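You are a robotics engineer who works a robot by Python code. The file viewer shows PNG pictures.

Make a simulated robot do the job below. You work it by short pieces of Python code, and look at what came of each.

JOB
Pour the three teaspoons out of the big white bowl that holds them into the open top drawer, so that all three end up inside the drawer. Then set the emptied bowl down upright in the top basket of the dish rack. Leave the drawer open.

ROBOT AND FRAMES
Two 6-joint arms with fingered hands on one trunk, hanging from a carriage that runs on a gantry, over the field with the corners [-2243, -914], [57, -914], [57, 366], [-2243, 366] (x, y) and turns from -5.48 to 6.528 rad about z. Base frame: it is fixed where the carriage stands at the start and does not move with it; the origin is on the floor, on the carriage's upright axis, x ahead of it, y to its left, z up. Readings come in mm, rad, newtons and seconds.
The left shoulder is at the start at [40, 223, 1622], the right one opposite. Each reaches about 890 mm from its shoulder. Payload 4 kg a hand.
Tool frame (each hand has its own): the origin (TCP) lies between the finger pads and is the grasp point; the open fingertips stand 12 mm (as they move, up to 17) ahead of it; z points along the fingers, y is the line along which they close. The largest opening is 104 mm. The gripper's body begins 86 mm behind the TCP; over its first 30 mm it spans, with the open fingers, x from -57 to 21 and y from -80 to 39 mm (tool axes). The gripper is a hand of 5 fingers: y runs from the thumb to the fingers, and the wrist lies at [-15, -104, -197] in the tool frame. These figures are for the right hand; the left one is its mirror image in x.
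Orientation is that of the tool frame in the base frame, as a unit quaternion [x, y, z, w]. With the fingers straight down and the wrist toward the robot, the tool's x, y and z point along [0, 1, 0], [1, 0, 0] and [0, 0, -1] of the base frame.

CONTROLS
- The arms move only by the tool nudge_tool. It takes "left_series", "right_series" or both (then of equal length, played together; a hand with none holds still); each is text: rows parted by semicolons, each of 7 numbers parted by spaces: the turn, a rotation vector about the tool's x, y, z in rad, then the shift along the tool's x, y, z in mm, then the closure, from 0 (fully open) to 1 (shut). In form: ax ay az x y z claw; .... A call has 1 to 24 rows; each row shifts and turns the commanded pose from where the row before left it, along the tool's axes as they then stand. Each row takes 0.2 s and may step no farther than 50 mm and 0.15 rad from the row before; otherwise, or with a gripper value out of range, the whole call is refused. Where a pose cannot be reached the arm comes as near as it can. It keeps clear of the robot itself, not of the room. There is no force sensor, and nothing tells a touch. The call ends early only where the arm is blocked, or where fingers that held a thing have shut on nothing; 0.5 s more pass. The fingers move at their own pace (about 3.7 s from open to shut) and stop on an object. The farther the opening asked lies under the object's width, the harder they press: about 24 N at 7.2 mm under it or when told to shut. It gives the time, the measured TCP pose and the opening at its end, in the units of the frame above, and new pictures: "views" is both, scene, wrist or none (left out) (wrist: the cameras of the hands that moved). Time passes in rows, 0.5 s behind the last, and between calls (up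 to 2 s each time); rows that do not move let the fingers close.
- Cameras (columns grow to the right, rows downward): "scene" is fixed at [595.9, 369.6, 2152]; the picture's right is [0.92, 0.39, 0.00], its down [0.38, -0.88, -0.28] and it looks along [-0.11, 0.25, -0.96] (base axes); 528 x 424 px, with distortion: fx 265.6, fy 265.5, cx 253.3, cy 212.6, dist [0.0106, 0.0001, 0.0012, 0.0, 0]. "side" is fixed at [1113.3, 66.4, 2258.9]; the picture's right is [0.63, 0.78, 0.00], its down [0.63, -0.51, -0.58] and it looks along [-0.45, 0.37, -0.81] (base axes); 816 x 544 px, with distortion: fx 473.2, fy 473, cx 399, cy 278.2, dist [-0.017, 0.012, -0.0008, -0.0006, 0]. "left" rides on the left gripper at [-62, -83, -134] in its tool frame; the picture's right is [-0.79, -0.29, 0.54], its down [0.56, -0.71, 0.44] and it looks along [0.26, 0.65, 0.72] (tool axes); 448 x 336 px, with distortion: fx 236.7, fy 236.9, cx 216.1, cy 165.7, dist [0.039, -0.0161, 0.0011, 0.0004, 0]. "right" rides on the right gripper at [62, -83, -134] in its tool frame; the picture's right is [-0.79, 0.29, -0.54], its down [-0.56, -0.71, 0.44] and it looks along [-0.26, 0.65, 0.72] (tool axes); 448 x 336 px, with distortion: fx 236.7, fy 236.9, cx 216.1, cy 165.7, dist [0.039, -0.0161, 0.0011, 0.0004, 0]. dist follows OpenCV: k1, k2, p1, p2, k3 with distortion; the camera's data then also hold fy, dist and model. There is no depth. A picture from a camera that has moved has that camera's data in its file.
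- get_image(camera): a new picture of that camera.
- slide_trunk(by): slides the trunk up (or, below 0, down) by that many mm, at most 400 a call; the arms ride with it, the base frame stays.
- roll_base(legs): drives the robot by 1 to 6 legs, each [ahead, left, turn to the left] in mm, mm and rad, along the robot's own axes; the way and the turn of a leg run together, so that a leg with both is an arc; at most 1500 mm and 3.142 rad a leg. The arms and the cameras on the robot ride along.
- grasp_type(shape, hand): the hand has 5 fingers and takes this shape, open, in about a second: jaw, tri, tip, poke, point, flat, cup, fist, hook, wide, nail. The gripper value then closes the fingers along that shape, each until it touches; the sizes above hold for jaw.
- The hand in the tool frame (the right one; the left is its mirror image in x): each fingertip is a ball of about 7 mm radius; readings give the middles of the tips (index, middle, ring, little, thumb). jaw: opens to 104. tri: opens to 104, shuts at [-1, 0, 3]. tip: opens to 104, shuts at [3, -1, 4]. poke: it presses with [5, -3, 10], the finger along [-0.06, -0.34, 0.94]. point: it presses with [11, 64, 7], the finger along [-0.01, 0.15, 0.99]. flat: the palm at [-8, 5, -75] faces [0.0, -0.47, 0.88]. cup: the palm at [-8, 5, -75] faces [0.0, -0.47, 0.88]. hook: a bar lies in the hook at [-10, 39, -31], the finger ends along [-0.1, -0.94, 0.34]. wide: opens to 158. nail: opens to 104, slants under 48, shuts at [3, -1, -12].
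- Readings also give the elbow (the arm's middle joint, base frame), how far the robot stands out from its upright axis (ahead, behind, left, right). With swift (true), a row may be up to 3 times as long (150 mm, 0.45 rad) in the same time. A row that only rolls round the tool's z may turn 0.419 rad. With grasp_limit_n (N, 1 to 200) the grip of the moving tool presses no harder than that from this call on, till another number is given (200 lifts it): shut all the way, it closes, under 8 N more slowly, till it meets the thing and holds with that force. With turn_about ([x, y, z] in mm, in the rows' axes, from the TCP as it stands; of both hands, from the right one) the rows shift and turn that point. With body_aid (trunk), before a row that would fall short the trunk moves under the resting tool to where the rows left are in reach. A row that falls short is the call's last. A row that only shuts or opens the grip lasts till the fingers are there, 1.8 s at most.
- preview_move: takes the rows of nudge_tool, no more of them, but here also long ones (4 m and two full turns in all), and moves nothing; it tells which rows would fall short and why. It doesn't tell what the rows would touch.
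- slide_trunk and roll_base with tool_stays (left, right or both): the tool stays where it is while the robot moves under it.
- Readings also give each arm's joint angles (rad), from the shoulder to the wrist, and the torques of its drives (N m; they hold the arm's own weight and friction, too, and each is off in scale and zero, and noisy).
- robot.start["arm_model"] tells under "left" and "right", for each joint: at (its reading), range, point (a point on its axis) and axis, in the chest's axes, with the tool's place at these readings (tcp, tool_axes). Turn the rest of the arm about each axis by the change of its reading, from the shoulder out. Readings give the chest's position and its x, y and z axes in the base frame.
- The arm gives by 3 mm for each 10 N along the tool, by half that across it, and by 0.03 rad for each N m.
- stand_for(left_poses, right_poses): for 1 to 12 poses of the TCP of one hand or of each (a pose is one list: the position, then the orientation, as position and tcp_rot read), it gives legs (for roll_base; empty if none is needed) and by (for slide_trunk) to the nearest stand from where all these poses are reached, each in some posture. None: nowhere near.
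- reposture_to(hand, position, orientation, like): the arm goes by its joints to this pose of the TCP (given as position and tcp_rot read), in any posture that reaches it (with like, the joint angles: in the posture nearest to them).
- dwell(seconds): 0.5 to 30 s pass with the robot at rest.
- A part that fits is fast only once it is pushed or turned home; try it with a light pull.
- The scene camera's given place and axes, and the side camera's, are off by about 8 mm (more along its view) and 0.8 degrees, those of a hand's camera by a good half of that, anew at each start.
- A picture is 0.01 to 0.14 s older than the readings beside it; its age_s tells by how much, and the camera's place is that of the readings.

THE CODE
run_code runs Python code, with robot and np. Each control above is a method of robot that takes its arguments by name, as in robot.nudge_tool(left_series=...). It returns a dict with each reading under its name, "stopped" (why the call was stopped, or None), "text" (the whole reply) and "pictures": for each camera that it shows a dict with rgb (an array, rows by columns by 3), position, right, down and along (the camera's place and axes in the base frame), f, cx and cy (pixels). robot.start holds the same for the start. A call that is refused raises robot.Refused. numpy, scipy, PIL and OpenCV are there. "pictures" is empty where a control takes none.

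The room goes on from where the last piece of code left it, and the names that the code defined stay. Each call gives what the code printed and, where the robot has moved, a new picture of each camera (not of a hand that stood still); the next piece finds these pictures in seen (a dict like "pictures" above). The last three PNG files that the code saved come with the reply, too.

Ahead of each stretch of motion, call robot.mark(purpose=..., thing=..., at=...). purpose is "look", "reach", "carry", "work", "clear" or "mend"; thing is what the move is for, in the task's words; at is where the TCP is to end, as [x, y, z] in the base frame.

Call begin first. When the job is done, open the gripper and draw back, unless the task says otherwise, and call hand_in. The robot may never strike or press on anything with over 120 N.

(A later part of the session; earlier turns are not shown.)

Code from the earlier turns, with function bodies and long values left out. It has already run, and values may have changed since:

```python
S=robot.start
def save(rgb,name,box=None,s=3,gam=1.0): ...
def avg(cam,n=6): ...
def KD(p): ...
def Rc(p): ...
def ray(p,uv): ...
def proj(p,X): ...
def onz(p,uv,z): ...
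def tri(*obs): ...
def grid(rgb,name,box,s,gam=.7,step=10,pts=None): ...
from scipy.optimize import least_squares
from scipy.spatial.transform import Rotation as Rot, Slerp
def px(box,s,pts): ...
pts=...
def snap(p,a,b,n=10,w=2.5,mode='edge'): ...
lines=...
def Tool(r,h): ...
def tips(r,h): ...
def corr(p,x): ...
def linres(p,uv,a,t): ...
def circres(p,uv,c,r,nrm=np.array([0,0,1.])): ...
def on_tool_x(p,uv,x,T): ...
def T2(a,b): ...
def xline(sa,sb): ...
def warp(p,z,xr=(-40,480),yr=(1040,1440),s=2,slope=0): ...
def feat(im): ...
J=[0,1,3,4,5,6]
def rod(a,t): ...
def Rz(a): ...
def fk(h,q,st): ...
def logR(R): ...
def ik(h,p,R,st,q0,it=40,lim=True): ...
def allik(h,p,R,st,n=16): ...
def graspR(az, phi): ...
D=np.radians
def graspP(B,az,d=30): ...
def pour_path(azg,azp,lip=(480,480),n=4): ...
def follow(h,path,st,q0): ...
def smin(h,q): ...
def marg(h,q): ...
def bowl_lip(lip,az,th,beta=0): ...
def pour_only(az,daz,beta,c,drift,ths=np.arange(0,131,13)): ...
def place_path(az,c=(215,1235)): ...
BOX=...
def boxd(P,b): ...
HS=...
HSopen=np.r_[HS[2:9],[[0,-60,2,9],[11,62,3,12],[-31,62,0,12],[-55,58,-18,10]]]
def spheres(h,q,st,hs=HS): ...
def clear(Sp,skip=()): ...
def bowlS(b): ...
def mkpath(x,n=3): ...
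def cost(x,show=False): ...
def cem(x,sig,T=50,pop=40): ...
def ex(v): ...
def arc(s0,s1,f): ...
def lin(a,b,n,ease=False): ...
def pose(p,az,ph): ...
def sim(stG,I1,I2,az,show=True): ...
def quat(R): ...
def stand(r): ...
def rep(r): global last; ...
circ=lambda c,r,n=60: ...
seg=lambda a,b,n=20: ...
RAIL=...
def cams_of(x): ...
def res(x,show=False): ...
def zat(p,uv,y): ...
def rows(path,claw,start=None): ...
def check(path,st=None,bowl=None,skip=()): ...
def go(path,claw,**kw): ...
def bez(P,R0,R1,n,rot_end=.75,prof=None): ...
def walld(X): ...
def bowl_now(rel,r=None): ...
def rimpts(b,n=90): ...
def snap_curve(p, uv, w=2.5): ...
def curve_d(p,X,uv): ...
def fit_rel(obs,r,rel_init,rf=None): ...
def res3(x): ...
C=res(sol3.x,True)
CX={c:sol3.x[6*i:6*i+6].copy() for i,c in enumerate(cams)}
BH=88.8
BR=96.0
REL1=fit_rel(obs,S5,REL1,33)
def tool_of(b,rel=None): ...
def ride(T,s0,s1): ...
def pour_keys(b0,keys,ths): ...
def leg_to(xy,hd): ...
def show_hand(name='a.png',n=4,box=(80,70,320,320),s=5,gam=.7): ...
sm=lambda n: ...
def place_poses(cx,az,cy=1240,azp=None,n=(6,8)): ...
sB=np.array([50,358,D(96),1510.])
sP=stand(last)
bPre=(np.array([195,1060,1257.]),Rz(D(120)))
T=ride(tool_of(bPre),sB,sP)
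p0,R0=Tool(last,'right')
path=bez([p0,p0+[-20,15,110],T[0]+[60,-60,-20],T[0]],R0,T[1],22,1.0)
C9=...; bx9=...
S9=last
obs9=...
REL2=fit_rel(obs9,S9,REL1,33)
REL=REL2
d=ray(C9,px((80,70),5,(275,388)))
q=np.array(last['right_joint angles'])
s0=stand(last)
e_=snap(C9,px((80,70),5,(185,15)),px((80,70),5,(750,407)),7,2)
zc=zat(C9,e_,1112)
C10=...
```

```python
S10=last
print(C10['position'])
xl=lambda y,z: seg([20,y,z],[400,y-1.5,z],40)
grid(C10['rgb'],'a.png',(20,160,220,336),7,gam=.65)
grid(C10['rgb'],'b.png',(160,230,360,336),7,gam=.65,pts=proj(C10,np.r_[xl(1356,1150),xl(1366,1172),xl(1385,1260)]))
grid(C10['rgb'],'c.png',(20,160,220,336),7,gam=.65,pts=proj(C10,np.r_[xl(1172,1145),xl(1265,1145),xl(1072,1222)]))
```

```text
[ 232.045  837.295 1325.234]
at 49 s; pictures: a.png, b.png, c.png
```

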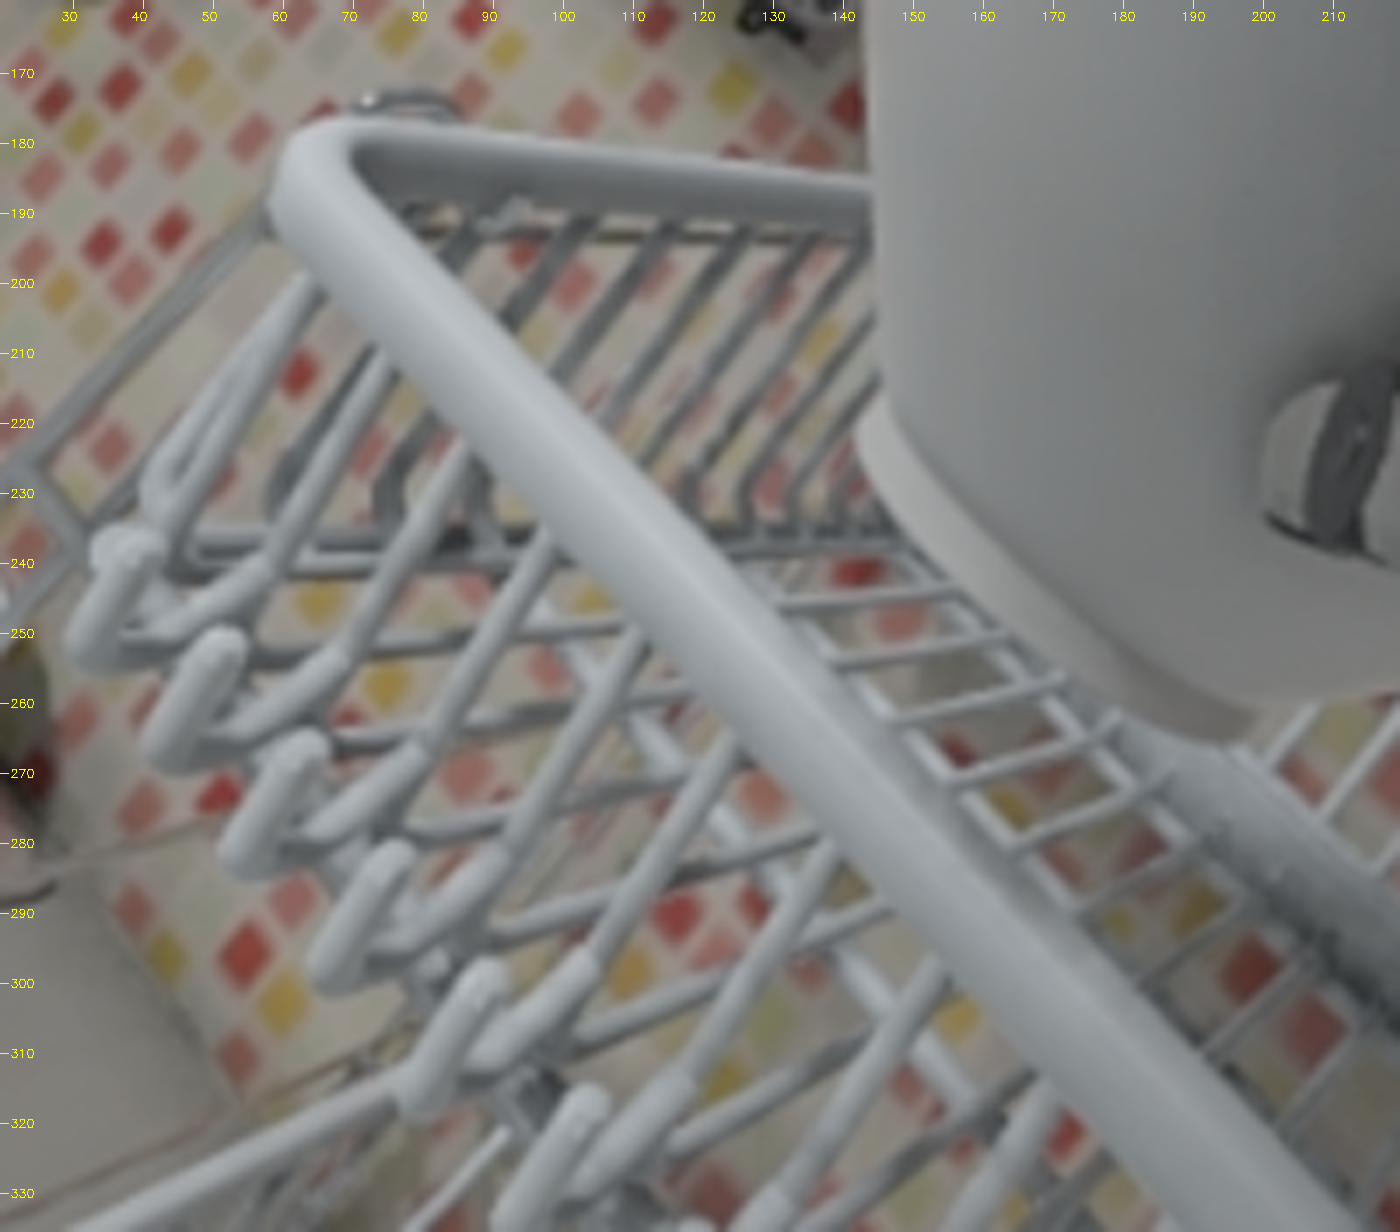

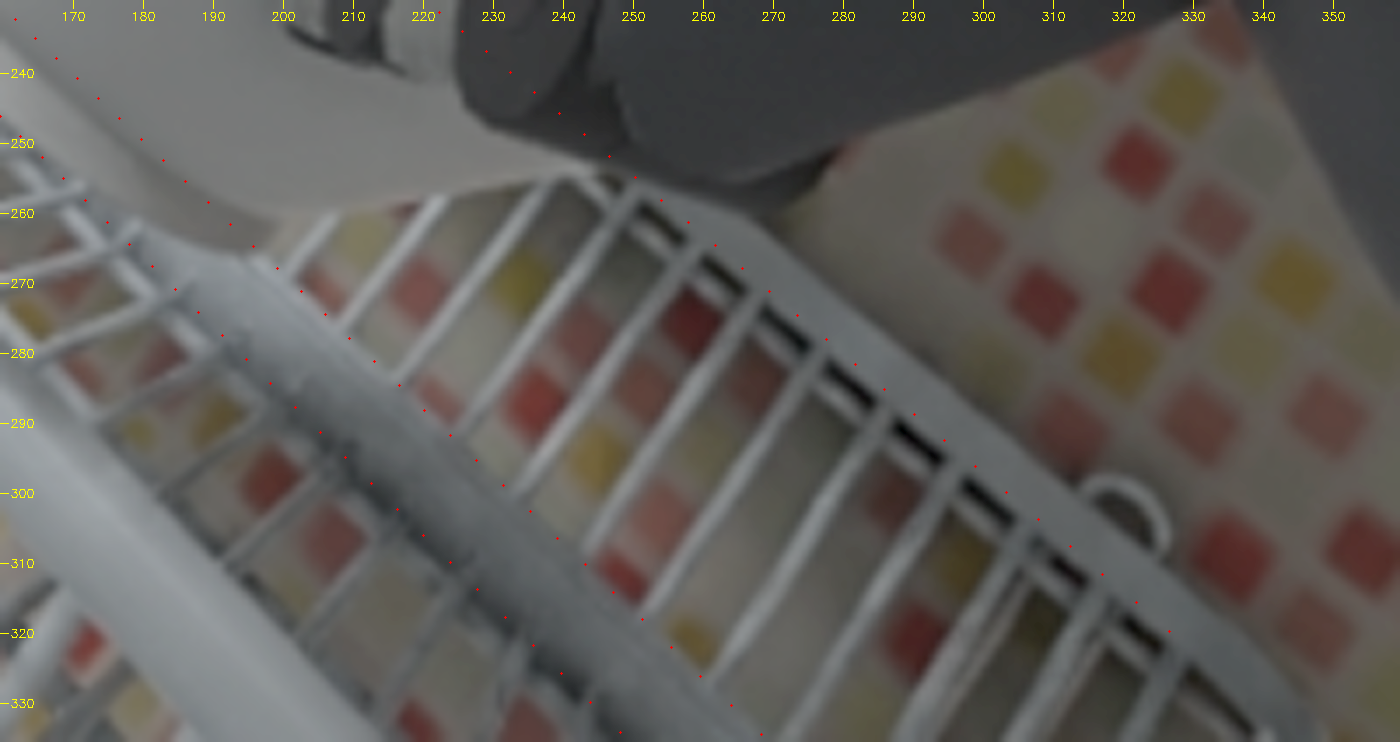

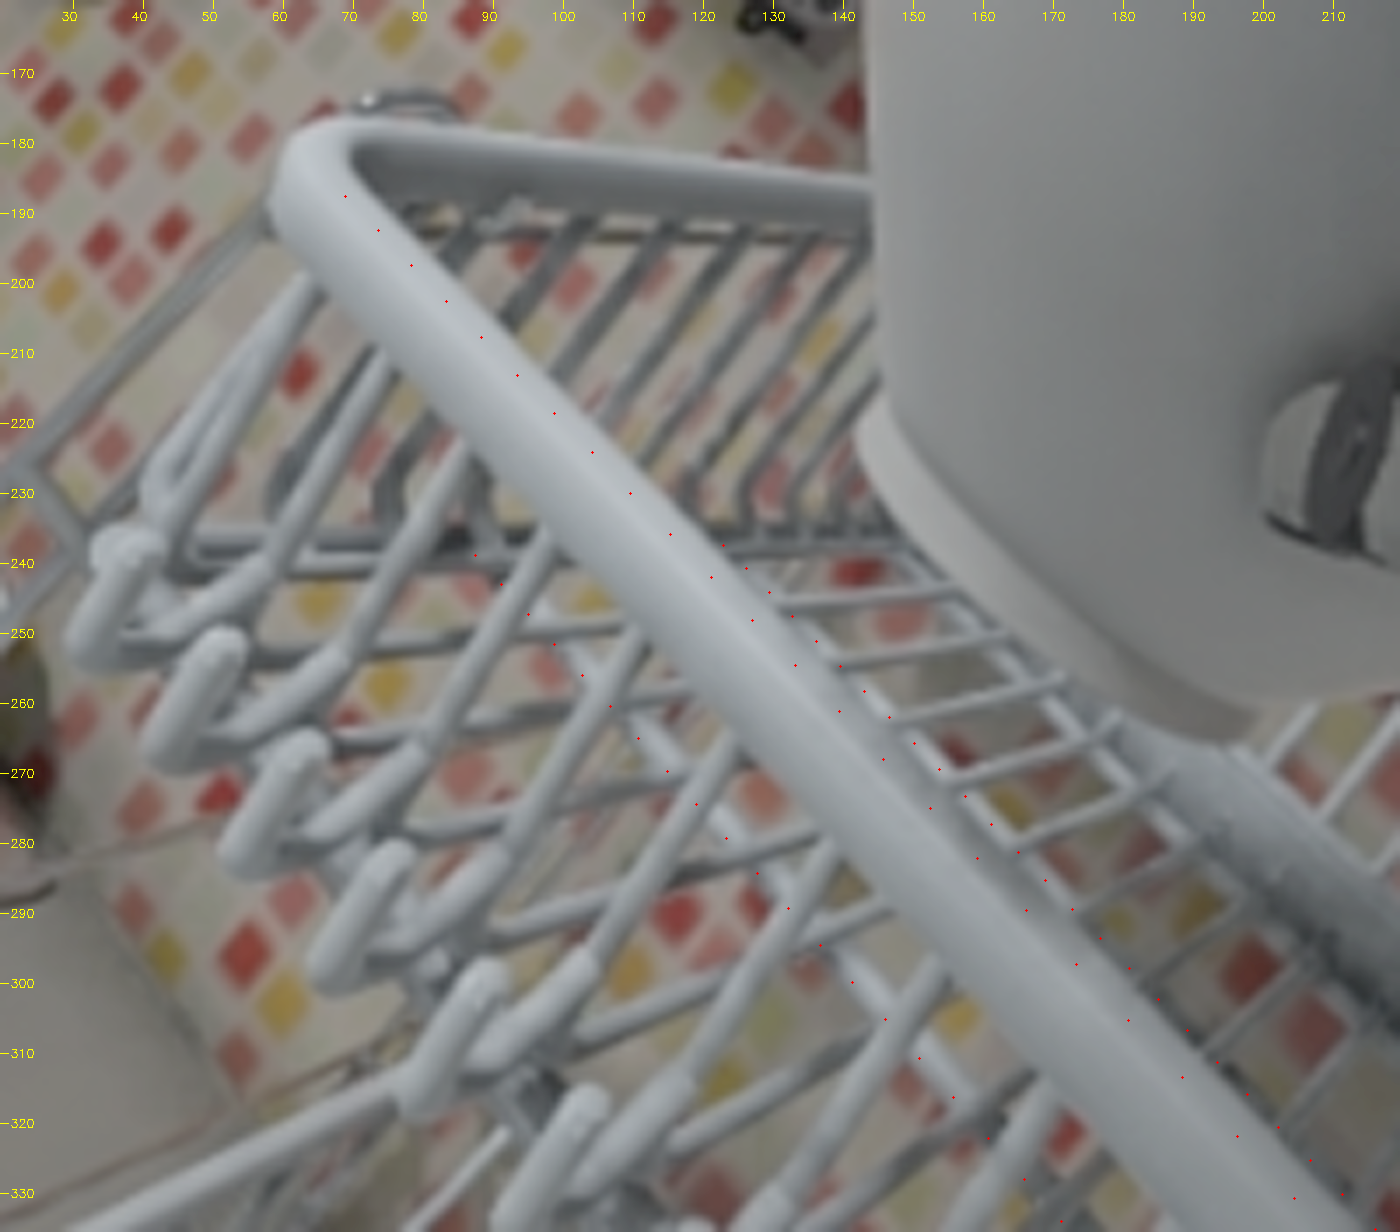

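```python
def xline2(obs):
    f=lambda x: np.concatenate([linres(p,uv,np.array([200,x[0],x[1]]),np.array([1,-.004,0.])) for p,uv in obs])
    s=least_squares(f,[1200,1150]); return s.x.round(1),s.fun.round(1)
sc_=lambda l:(C['scene'],px((180,10),8,l)); sd_=lambda l:(C['side'],px((390,60),7,l)); h_=lambda l:(C10,px((20,160),7,l))
print('near wire',xline2([sc_([(265,490),(560,600),(840,706)]),sd_([(470,463),(680,615),(860,750)]),h_([(568,650),(655,745),(730,828),(868,985),(950,1085)])]))
print('far wire',xline2([sc_([(345,380),(600,465),(880,572)]),sd_([(560,378),(750,510),(950,650)]),h_([(815,635),(865,693),(925,757),(985,822),(1050,890)])]))
print('rail',xline2([sc_([(160,525),(450,632),(780,759)]),sd_([(300,388),(550,572),(780,742)]),h_([(410,300),(690,600),(975,900),(1255,1200)]),(C['left1'],RAIL['left1'])]))
print('band top',xline2([sc_([(400,208),(700,308),(990,415)]),sd_([(680,258),(900,397),(1140,552)]),(C10,px((160,230),7,[(290,285),(520,500),(720,695)]))]))
print('cupboard',xline2([(C['scene'],lines['L4']['scene'][:5]),(C['side'],lines['L4']['side'][2:7]),(C10,px((0,0),3,[(210,3),(500,172),(810,352)]))]))
BOX.pop('hump',None); BOX['rackF']=([0,1066,813],[440,1082,1226]); BOX['rackB']=([0,1375,813],[440,1440,1270]); ZF=1152.5
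HSo=HS.copy(); HSo[0,1]=-22; HSo[1,1]=-33; HSo[2,1]=-42; HSo[10,1]=-37; HS[2,1]=-36; HS[10,1]=-33
sB=stand(last)
def setdown(c,az,pitch):
    bF=(np.array([*c,ZF]),Rz(D(az))); piv=bF[0]+bF[1]@[33,0,0]; Rp=bF[1]@rod([0,1,0],D(pitch))
    touch=tool_of((piv-Rp@[33,0,0],Rp)); return touch,(tool_of(bF)[0],touch[1])
for az in [116,122]:
  for pitch in [3,6,8,10]:
    touch,fin=setdown((190,1247),az,pitch); q,e=ik('right',*fin,sB,[.8,.2,0,1,1,-.7,-.9])
    print(az,pitch,touch[0].round(),fin[0].round(),q[J].round(2),round(e,4),clear(spheres('right',q,sB)),clear(spheres('right',q,sB,HSo)),clear(bowlS((touch[0]+touch[1]@REL[0],touch[1]@REL[1]))))
```

```text
near wire (array([1175.1, 1144.4]), array([-0.1, -0.1,  0.1, -0.1, -0.1,  0.3,  0.1, -0.1, -0.2, -0.2,  0.3]))
far wire (array([1267.9, 1143.1]), array([ 0.3, -0.5, -0. ,  0.1,  0.1,  0.1, -0.5, -0. ,  0.1,  0.2,  0.2]))
rail (array([1069.8, 1219.4]), array([-0.5, -0.8, -0.5, -0.8, -0.8, -0.8,  0.5,  0.9,  0.6,  0.3, -1.3, -1.2]))
band top (array([1369.7, 1170.5]), array([ 0.4, -0.2,  0.2,  0.3, -0.2, -0.4,  0.3, -0.2, -0. ]))
cupboard (array([1114.6, 1437.8]), array([ 0. , -0. , -0. , -0.1, -0. , -0.1,  0. ,  0. ,  0.1, -0.1,  0.2, -0. , -0.1]))
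116 3 [ 212. 1182. 1214.] [ 213. 1180. 1209.] [ 0.68  0.2   1.14  1.08 -0.54 -0.95] 0.0 (2.5, 'rackF') (2.5, 'rackF') (28.1, 'rackB')
116 6 [ 210. 1185. 1219.] [ 213. 1180. 1209.] [ 0.69  0.19  1.14  0.97 -0.58 -0.86] 0.0 (8.8, 'rackF') (8.8, 'rackF') (24.1, 'rackB')
116 8 [ 209. 1188. 1223.] [ 213. 1180. 1209.] [ 0.7   0.18  1.13  0.91 -0.61 -0.81] 0.0 (13.2, 'rackF') (11.2, 'rackF') (21.6, 'rackB')
116 10 [ 208. 1190. 1226.] [ 213. 1180. 1209.] [ 0.72  0.17  1.13  0.86 -0.64 -0.77] 0.0 (16.9, 'rackF') (13.3, 'rackF') (19.1, 'rackB')
122 3 [ 218. 1185. 1214.] [ 220. 1182. 1209.] [ 0.75  0.26  1.01  1.33 -0.65 -1.16] 0.0 (-1.0, 'rackF') (-1.0, 'rackF') (28.2, 'rackB')
122 6 [ 217. 1188. 1219.] [ 220. 1182. 1209.] [ 0.76  0.25  1.02  1.21 -0.68 -1.07] 0.0 (6.6, 'rackF') (6.6, 'rackF') (24.4, 'rackB')
122 8 [ 215. 1190. 1223.] [ 220. 1182. 1209.] [ 0.77  0.24  1.02  1.15 -0.7  -1.01] 0.0 (11.7, 'rackF') (11.7, 'rackF') (22.0, 'rackB')
122 10 [ 214. 1192. 1226.] [ 220. 1182. 1209.] [ 0.78  0.23  1.02  1.09 -0.73 -0.97] 0.0 (16.8, 'rackF') (16.8, 'rackF') (19.6, 'rackB')
at 49 s; pictures: none, as the robot has not moved
```

```python
ZF=1149.5
touch,fin=setdown((190,1247),120,9)
p0,R0=Tool(last,'right'); pe=touch[0]+[0,0,5]
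n=20
pp=bez([p0,p0+[6,100,0],[pe[0],pe[1]+5,p0[2]-5],pe+[0,0,45],pe],R0,R0,n)
sl=Slerp([0,1],Rot.from_matrix([R0,touch[1]]))
path=[(p,sl(float(np.clip((p0[2]-p[2])/(p0[2]-pe[2])*1.15,0,1))).as_matrix()) for p,_ in pp]
robot.mark(purpose='carry',thing='emptied big white bowl to the top basket of the dish rack',at=fin[0].round().tolist())
if check(path,bowl=REL):
    qs=follow('right',path,sB,np.array(last['right_joint angles']))[0]
    cl=[clear(spheres('right',q,sB)) for q in qs]; cb=[clear(bowlS((p+R@REL[0],R@REL[1]))) for p,R in path]; print(cl);print(cb)
    pv=robot.preview_move(right_series=rows(path,1)); print(pv['text'])
    if pv['text'].startswith('every row') and min(cl)[0]>18 and min(cb)[0]>18:
        r=go(path,1); print(r['right_fingertips'],r['right_joint torques'],pe)
        C11=show_hand(box=(0,0,448,336),s=3,n=6); S11=last; print(bowl_now(REL)[0])
        grid(C11['rgb'],'b.png',(80,70,320,320),5,step=20)
        grid(avg('side',4)['rgb'],'c.png',(410,50,560,190),8,pts=proj(C['side'],rimpts(bowl_now(REL))))
```

```text
ik True 20 q end [ 0.79  0.2   1.05  1.01 -0.7  -0.89] max dq 0.1 margin 0.46 q6max -0.7 step 18.0 0.032 clear (31.8, 'rackF') (20.5, 'rackB')
[(92.1, 'rackF'), (88.9, 'rackF'), (84.4, 'rackF'), (79.0, 'rackF'), (73.7, 'rackF'), (69.5, 'rackF'), (60.9, 'cupb'), (50.3, 'cupb'), (43.0, 'cupb'), (41.4, 'cupb'), (44.8, 'cupb'), (46.8, 'cupb'), (52.7, 'cupb'), (61.9, 'cupb'), (57.3, 'rackF'), (51.9, 'rackF'), (45.3, 'rackF'), (38.5, 'rackF'), (33.5, 'rackF'), (31.8, 'rackF')]
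[(32.5, 'rackF'), (32.4, 'rackF'), (32.2, 'rackF'), (32.0, 'rackF'), (31.8, 'rackF'), (31.7, 'rackF'), (36.5, 'rackF'), (47.0, 'rackF'), (60.6, 'rackF'), (73.4, 'rackF'), (83.5, 'rackF'), (79.8, 'rackB'), (61.4, 'rackB'), (42.7, 'rackB'), (27.0, 'rackB'), (21.7, 'rackB'), (20.7, 'rackB'), (20.5, 'rackB'), (20.5, 'rackB'), (20.5, 'rackB')]
every row is in reach
right fingertips at the last pose, as now bent (base frame): [[205.0, 1192.0, 1226.0], [219.0, 1200.0, 1227.0], [232.0, 1208.0, 1232.0], [250.0, 1217.0, 1250.0], [216.0, 1186.0, 1218.0]]
stopped: None | t 53.6 | pos [214.3, 1189.6, 1226.8] open 0.1 | q [0.803, 0.209, 0.0, 1.03, 1.026, -0.698, -0.916] | base [29.0, 362.3, 1.688] [32.0, 363.9, 1509.2] | left [-430.6, 690.2, 971.6]
[[5.9, 5.6, 4.0], [-9.7, 3.7, 3.5], [-25.3, 7.2, 0.4], [-47.2, 16.7, -13.2], [0.8, -8.4, 3.6]] [23.78, 5.17, -0.26, 10.12, 0.13, 1.8, 0.57] [ 212.735 1190.13  1226.349]
[ 191.281 1246.901 1160.209]
at 54 s; pictures: scene, right, side, a.png, b.png, c.png
```

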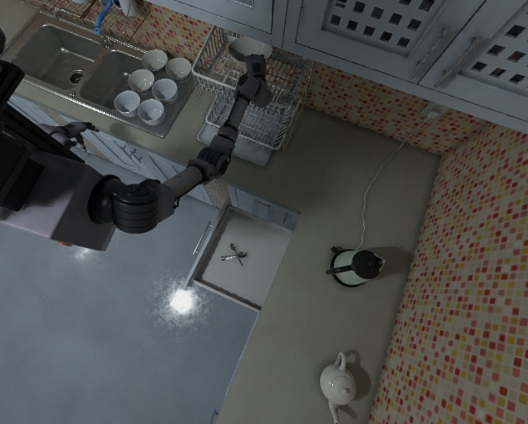

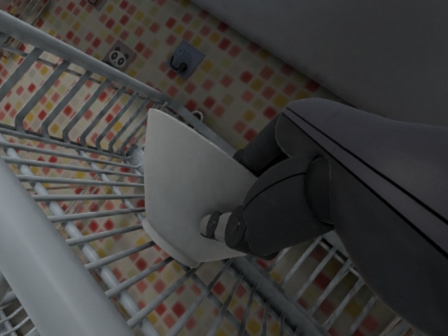

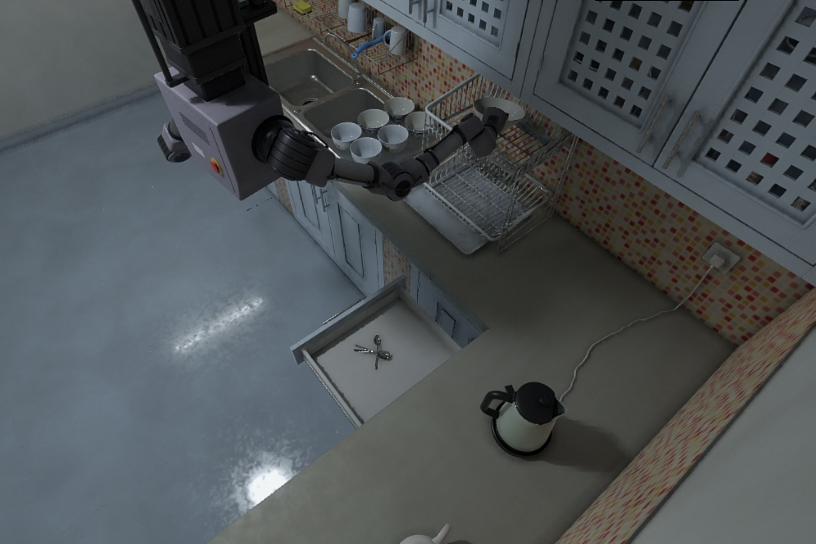

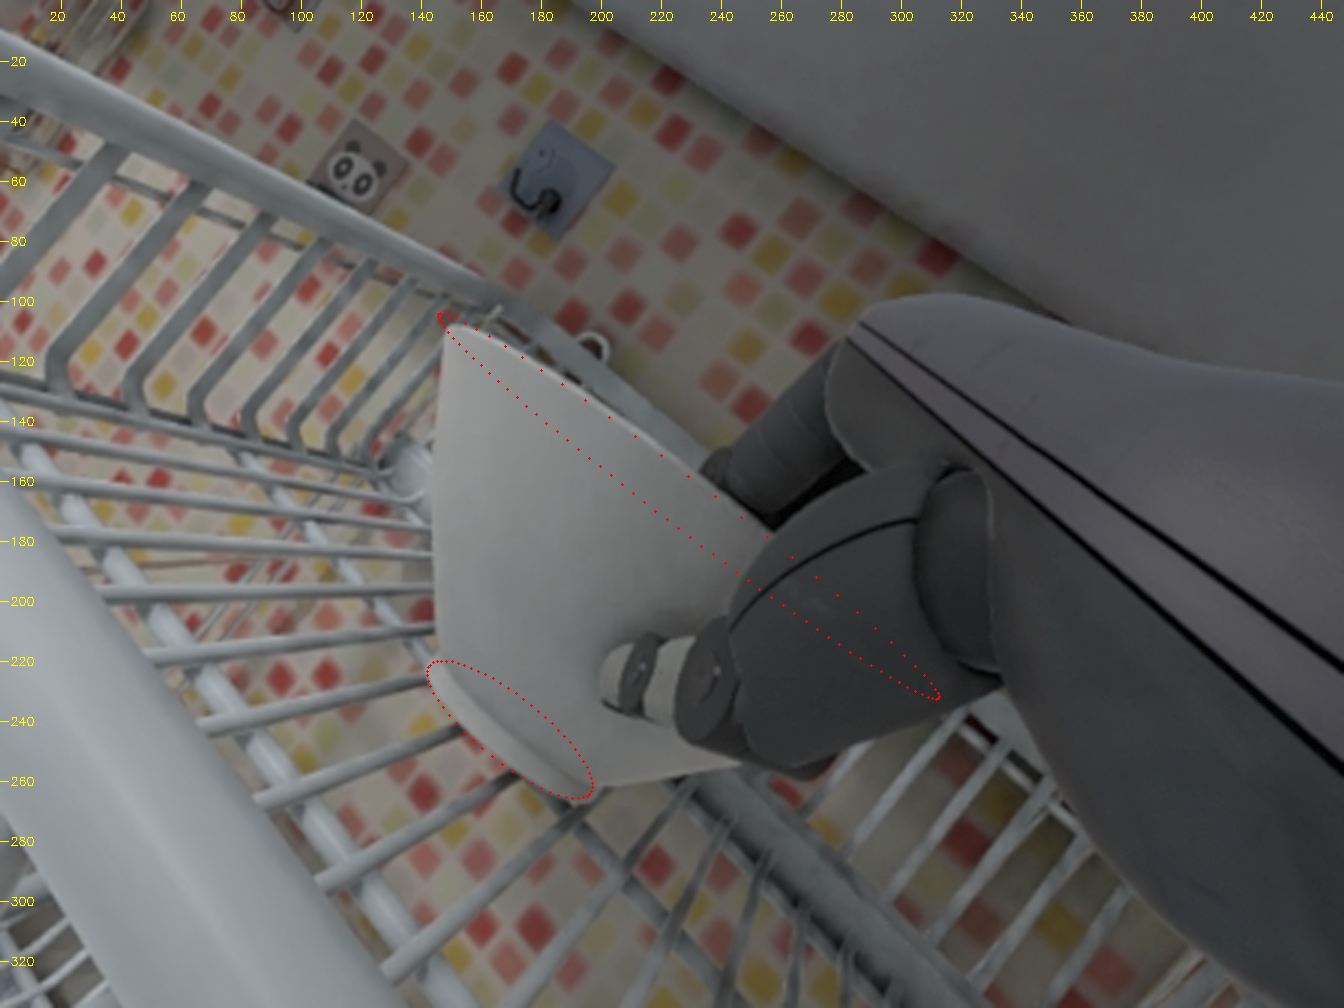

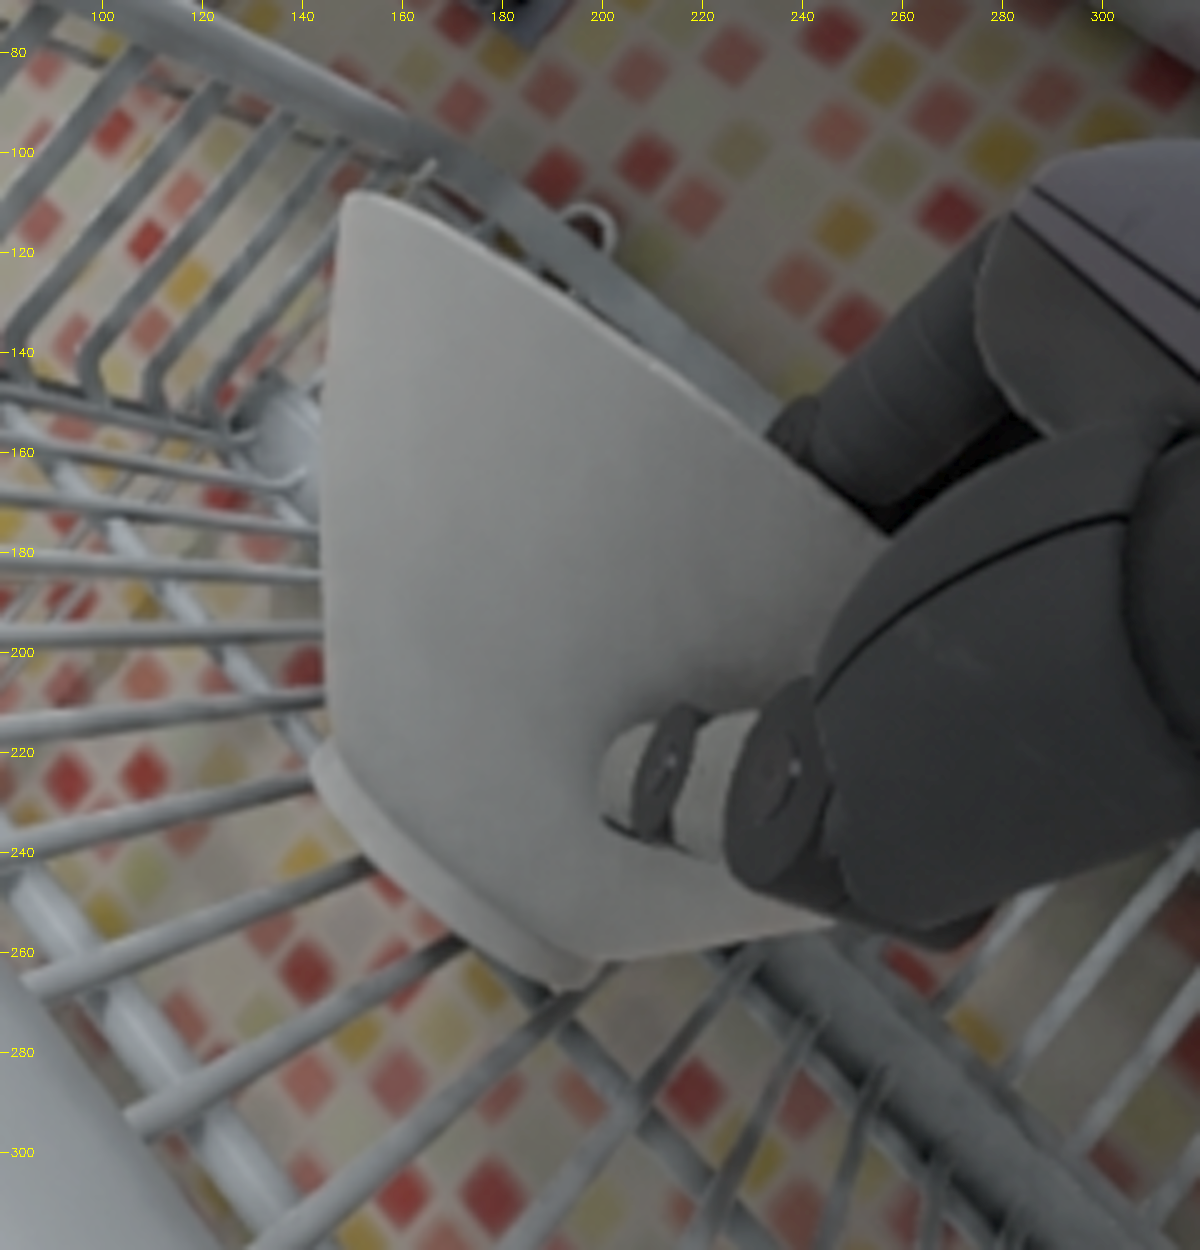

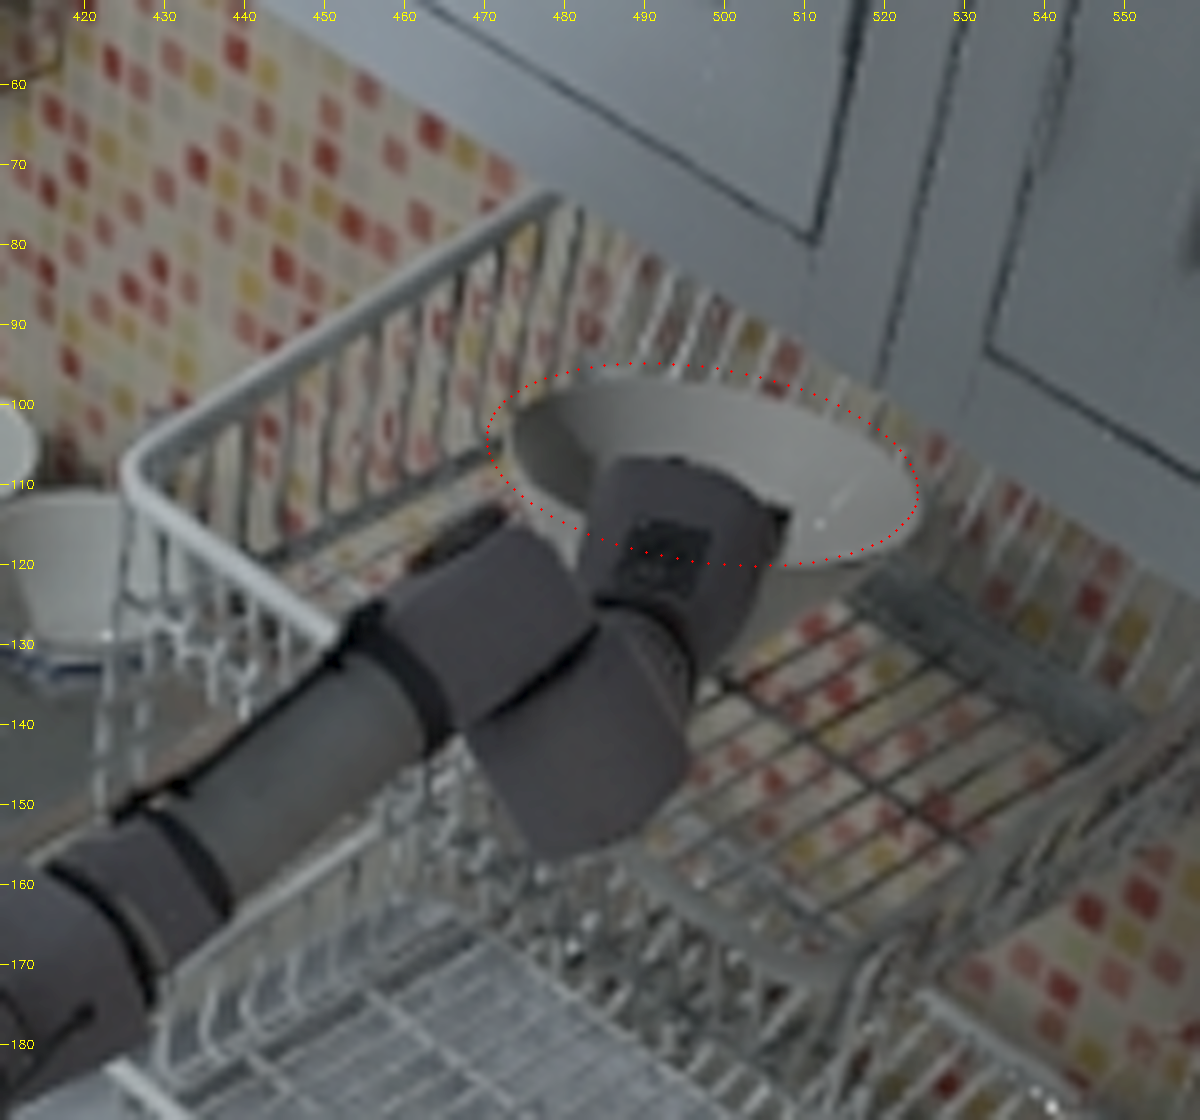

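```python
g_=lambda l:(C11,px((0,0),3,l))
nw=xline2([sc_([(265,490),(560,600),(840,706)]),sd_([(470,463),(680,615),(860,750)]),h_([(568,650),(730,828),(950,1085)]),g_([(123,567),(178,632),(248,745),(325,832),(385,912)])]); print(nw)
fw=xline2([sc_([(345,380),(600,465),(880,572)]),sd_([(560,378),(750,510),(950,650)]),h_([(815,635),(925,757),(1050,890)]),g_([(282,495),(350,572),(415,650),(595,852),(700,965)])]); print(fw)
print('rail top',zat(C11,px((0,0),3,[(20,500),(200,735),(380,975)]),1073),C11['position'])
w=onz(C11,px((0,0),3,[(300,545),(300,594),(300,642),(300,704),(350,770),(400,838),(480,890)]),1148); print(w.round(1))
zf=(nw[0][1]+fw[0][1])/2+6; print('floor',zf)
p0,R0=Tool(last,'right')
if abs(zf-ZF)<3:
    d=fin[0]-pe+[0,0,zf-ZF]; print(d)
    path=[(p0+np.r_[d[:2]*np.clip((f-.22)/.78,0,1),d[2]*f],R0) for f in sm(8)]
    r=go(path,1); print(r['right_fingertips'],r['right_joint torques'])
    C12=show_hand(box=(0,0,448,336),s=3,n=6); S12=last
    grid(C12['rgb'],'b.png',(80,70,320,320),5,step=20,pts=proj(C12,np.r_[circ([191,1247,zf],33),circ([191,1247,zf+BH],BR,90)]))
    grid(avg('side',4)['rgb'],'c.png',(410,50,560,190),8)
```

```text
(array([1176.4, 1143.8]), array([ 0. ,  0. ,  0.2,  0. , -0. ,  0.4,  0.1, -0.2,  0.2, -0.8, -1.5,  1.7, -0. ,  0.2]))
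(array([1267.9, 1142.9]), array([ 0.2, -0.5, -0.1,  0. ,  0. ,  0.1, -0.6, -0.1,  0.1, -0.8, -0.4,  0.8,  0.9, -0.2]))
rail top [1225.9 1225.9 1225.9] [ 239.53  1027.513 1266.611]
[[  87.6 1245.6 1148. ]
 [ 113.4 1225.  1148. ]
 [ 134.  1208.7 1148. ]
 [ 155.6 1191.5 1148. ]
 [ 178.8 1190.4 1148. ]
 [ 200.7 1189.  1148. ]
 [ 222.5 1199.9 1148. ]]
floor 1149.35
[  5.044  -8.736 -20.68 ]
stopped: None | t 55.7 | pos [219.4, 1180.3, 1207.0] open 0.1 | q [0.759, 0.223, 0.0, 1.042, 1.079, -0.682, -0.962] | base [29.0, 362.3, 1.688] [32.0, 364.0, 1509.2] | left [-430.5, 690.5, 971.7]
[[5.9, 5.6, 4.0], [-9.7, 3.7, 3.5], [-26.1, 6.1, -0.3], [-47.2, 16.7, -13.2], [0.1, -7.5, 2.7]] [20.2, 4.71, 0.09, 8.13, -0.21, 1.1, 0.52]
at 56 s; pictures: scene, right, side, a.png, b.png, c.png
```

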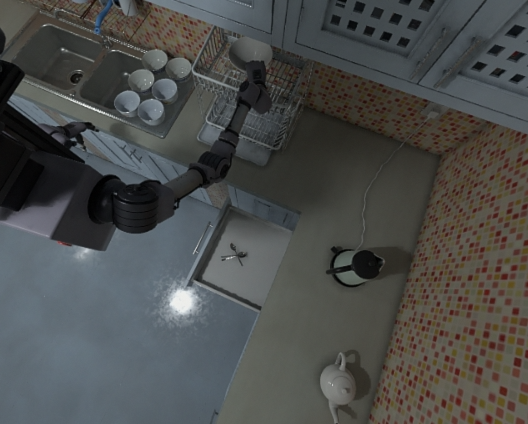

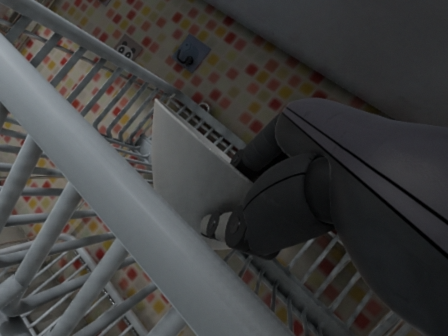

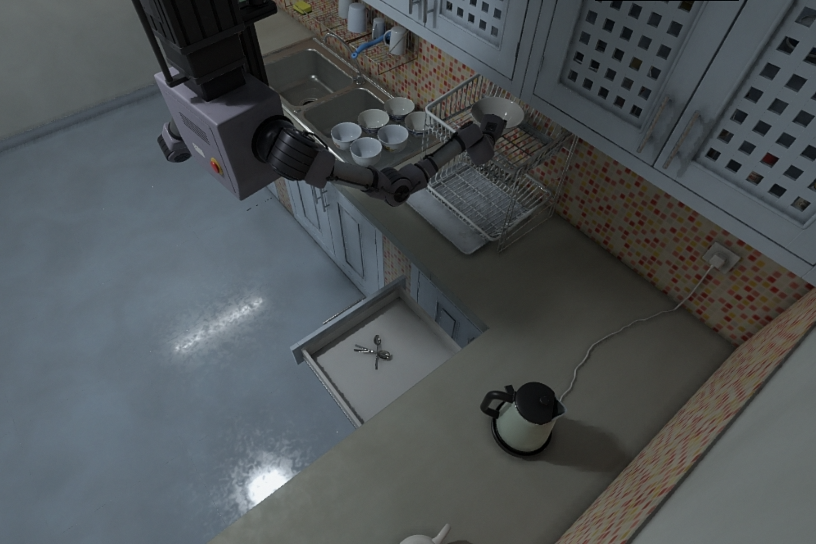

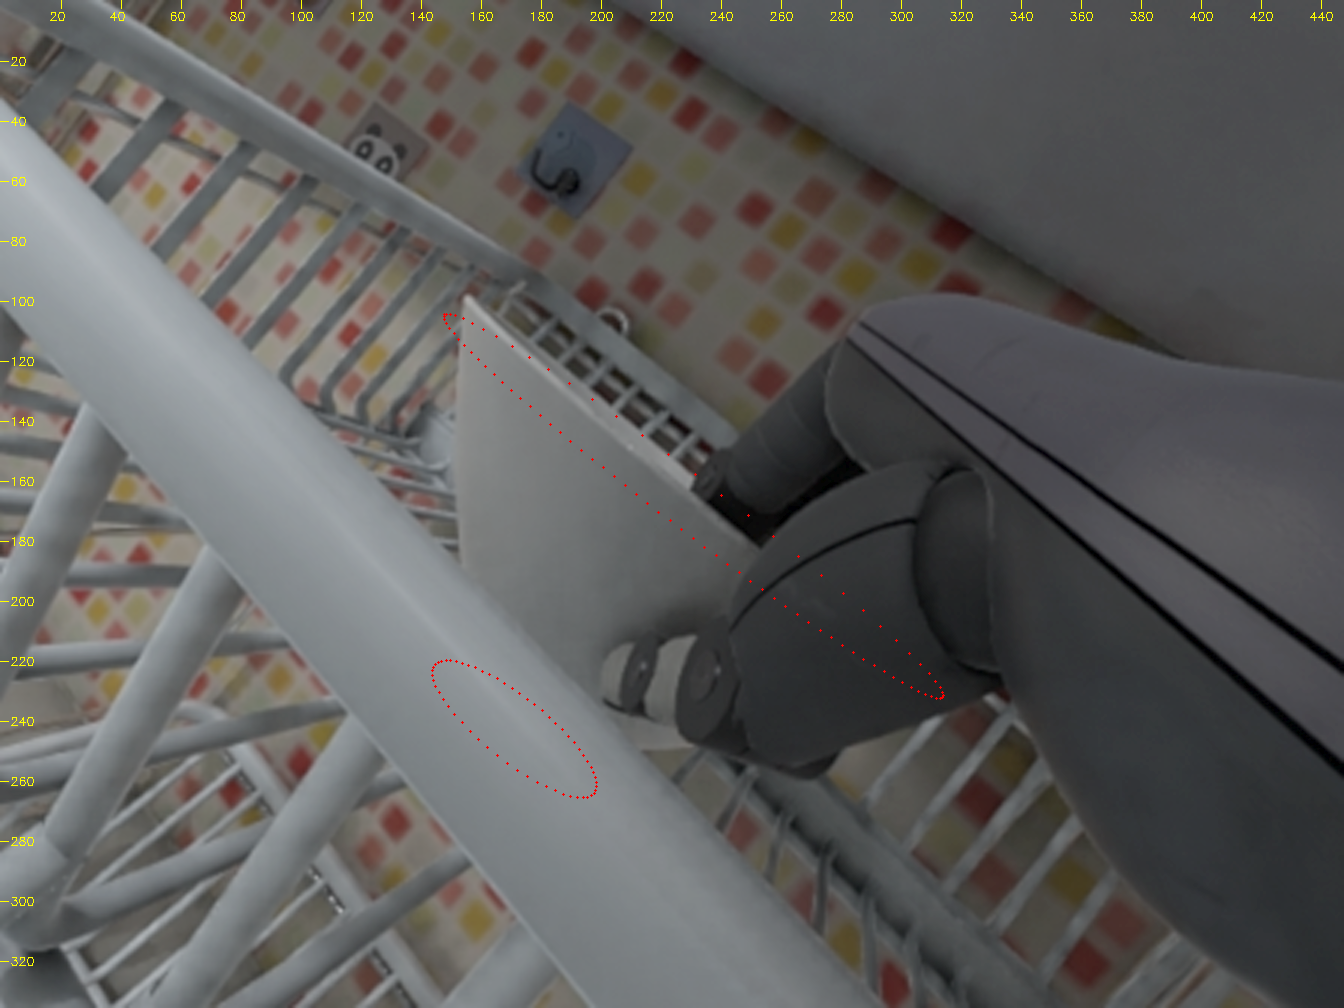

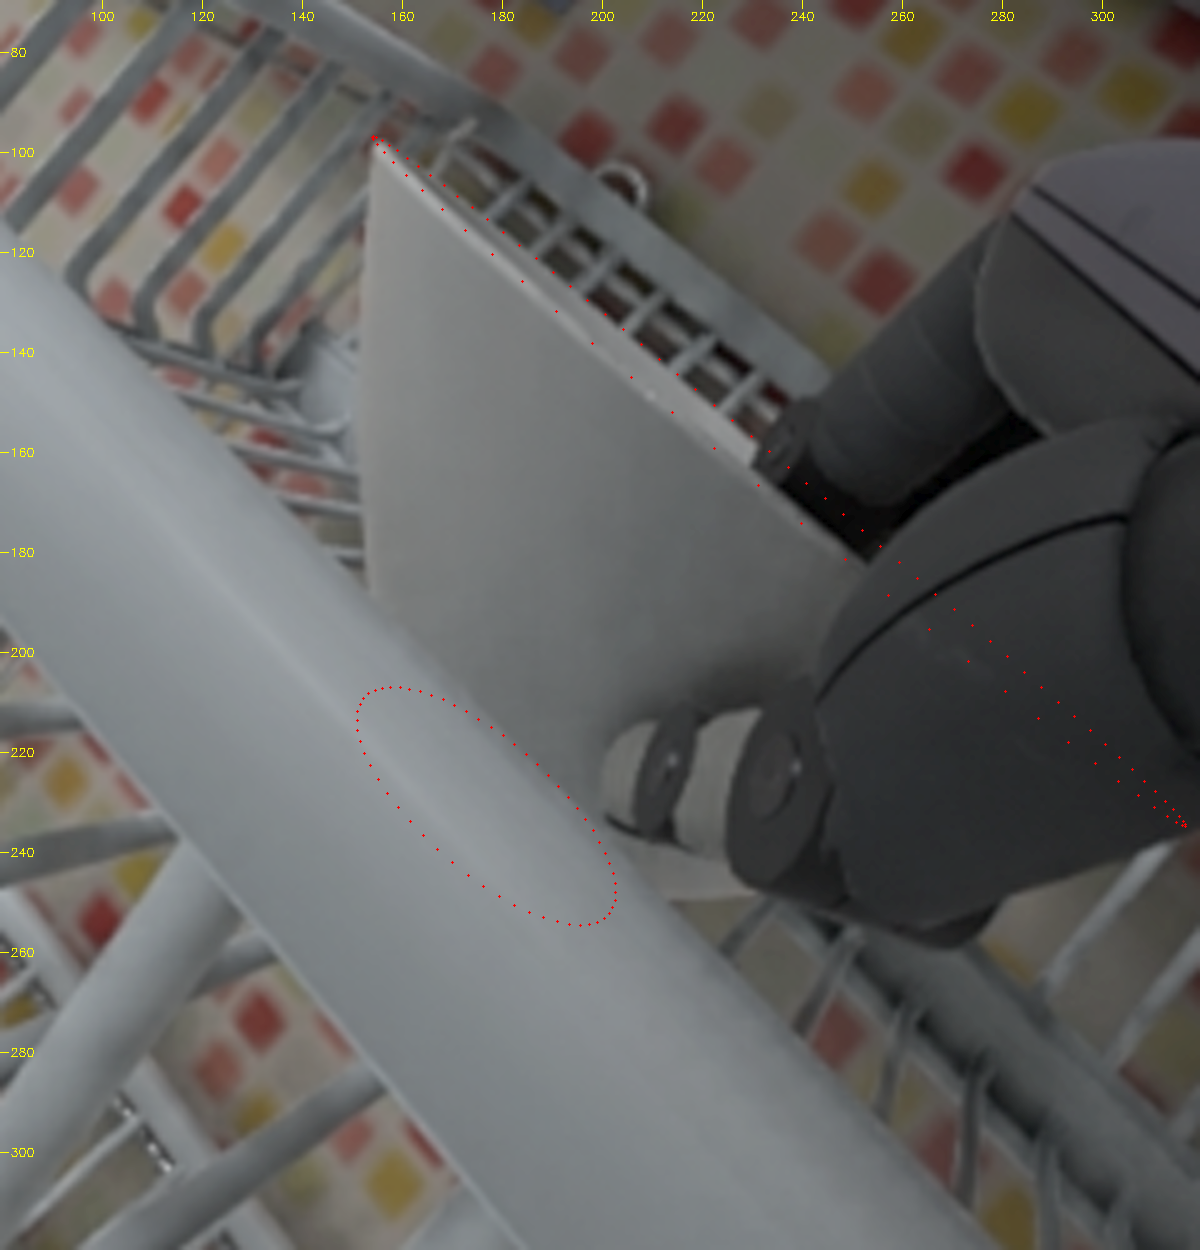

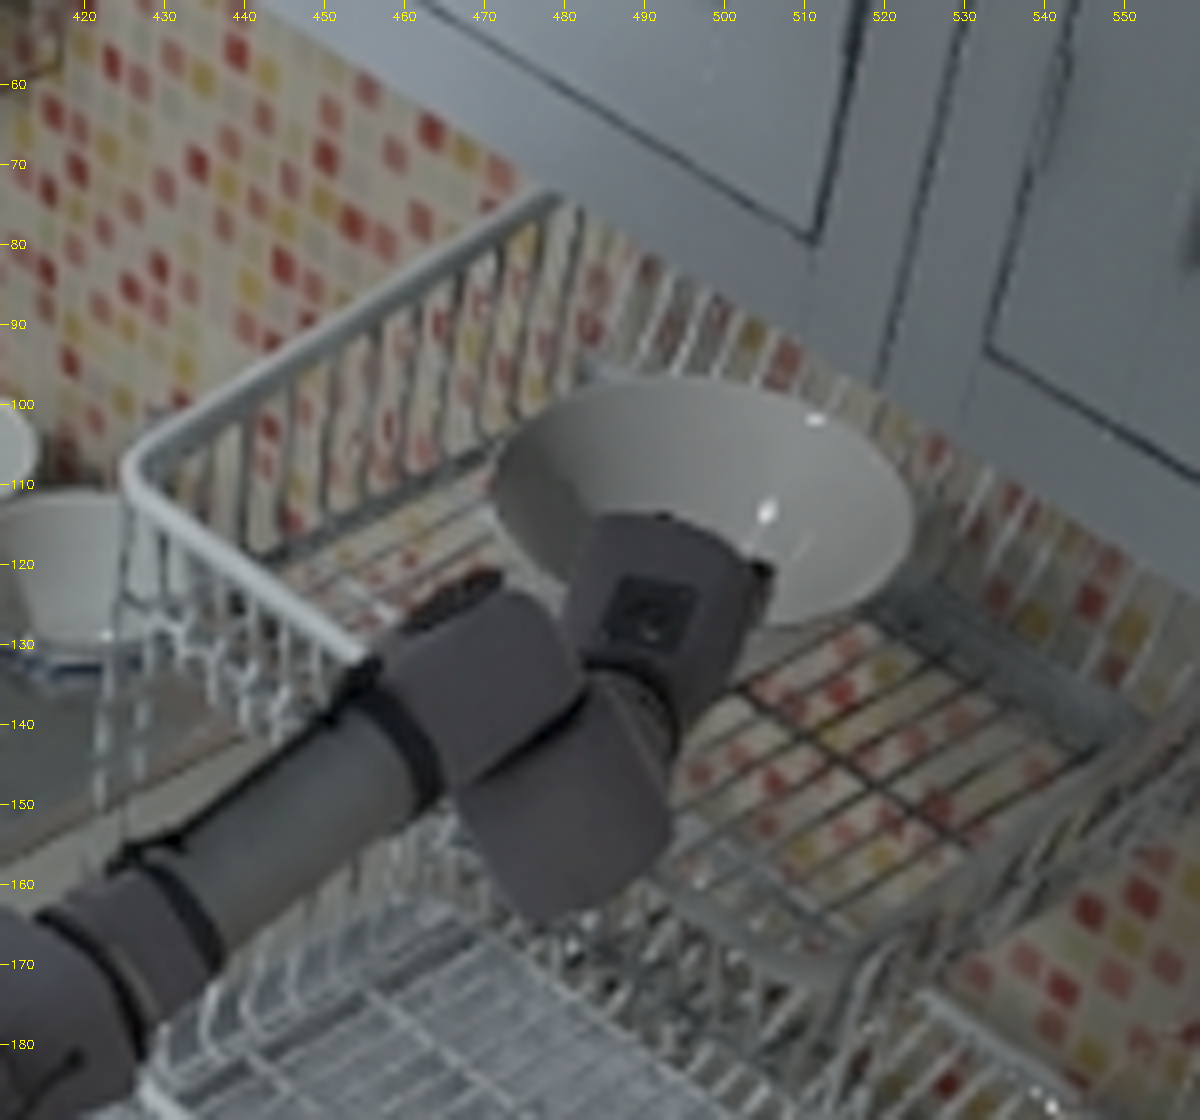

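```python
p0,R0=Tool(last,'right'); Bf=np.array([191,1247,zf]); wd=graspR(D(120),D(34))[:,2]
pend=np.array([235,975,1310.])
path=bez([p0,p0-60*wd,p0-110*wd,p0-125*wd+[0,-50,0],pend],R0,R0,18)
def walld(X,B=Bf):
    r=np.linalg.norm(X[:,:2]-B[:2],axis=1); h=X[:,2]-B[2]; a=np.array([94.5,87.5]); w=np.array([-np.sin(D(36)),-np.cos(D(36))]); v=np.c_[r,h]-a
    return np.linalg.norm(v-np.outer((v@w).clip(0,80),w),axis=1)-9.5
tp=np.array([[8,24,4],[-10,24,4],[-27,25,0],[-48,25,-12],[0,-25,3]])
wdv=[float(walld(p+tp@R.T).min().round(0)) for p,R in path]; print(wdv)
qs,ok=follow('right',path,sB,np.array(last['right_joint angles'])); cl=[clear(spheres('right',q,sB,HSo)) for q in qs]; print(cl)
robot.mark(purpose='clear',thing='big white bowl',at=pend.tolist())
if check(path) and min(wdv)>3 and min(cl)[0]>8:
    r=robot.nudge_tool(right_series='0 0 0 0 0 0 0.69',views='wrist'); rep(r); print(r['right_fingertips'])
    Pm=corr(r['pictures']['right'],CX['right']); grid(Pm['rgb'],'b.png',(80,70,320,320),4,step=20,pts=proj(Pm,circ(Bf+[0,0,BH],BR,90)))
```

```text
[9.0, 10.0, 11.0, 14.0, 15.0, 24.0, 40.0, 56.0, 73.0, 89.0, 105.0, 120.0, 133.0, 146.0, 156.0, 164.0, 169.0, 170.0]
[(13.8, 'rackF'), (14.0, 'rackF'), (16.5, 'rackF'), (16.8, 'rackF'), (22.0, 'rackF'), (28.9, 'rackF'), (33.2, 'rackF'), (37.7, 'rackF'), (41.6, 'rackF'), (48.2, 'rackF'), (55.7, 'rackF'), (66.0, 'rackF'), (77.6, 'rackF'), (88.8, 'rackF'), (98.8, 'rackF'), (106.7, 'rackF'), (111.9, 'rackF'), (113.7, 'rackF')]
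ik True 18 q end [ 0.19  0.46  2.16  0.72 -0.9  -0.15] max dq 0.1 margin 0.36 q6max -0.69 step 20.8 0.0 clear (14.2, 'rackF') 
stopped: None | t 58.2 | pos [218.7, 1181.4, 1207.7] open 31.8 | q [0.759, 0.222, 0.0, 1.045, 1.072, -0.682, -0.956] | base [29.0, 362.3, 1.688] [32.0, 364.2, 1509.2] | left [-430.5, 690.8, 971.8]
[[7.6, 22.8, 4.0], [-10.0, 22.7, 4.1], [-27.8, 24.2, 0.3], [-47.7, 25.1, -12.7], [-0.1, -24.2, 2.9]]
at 58 s; pictures: scene, right, side, b.png
```

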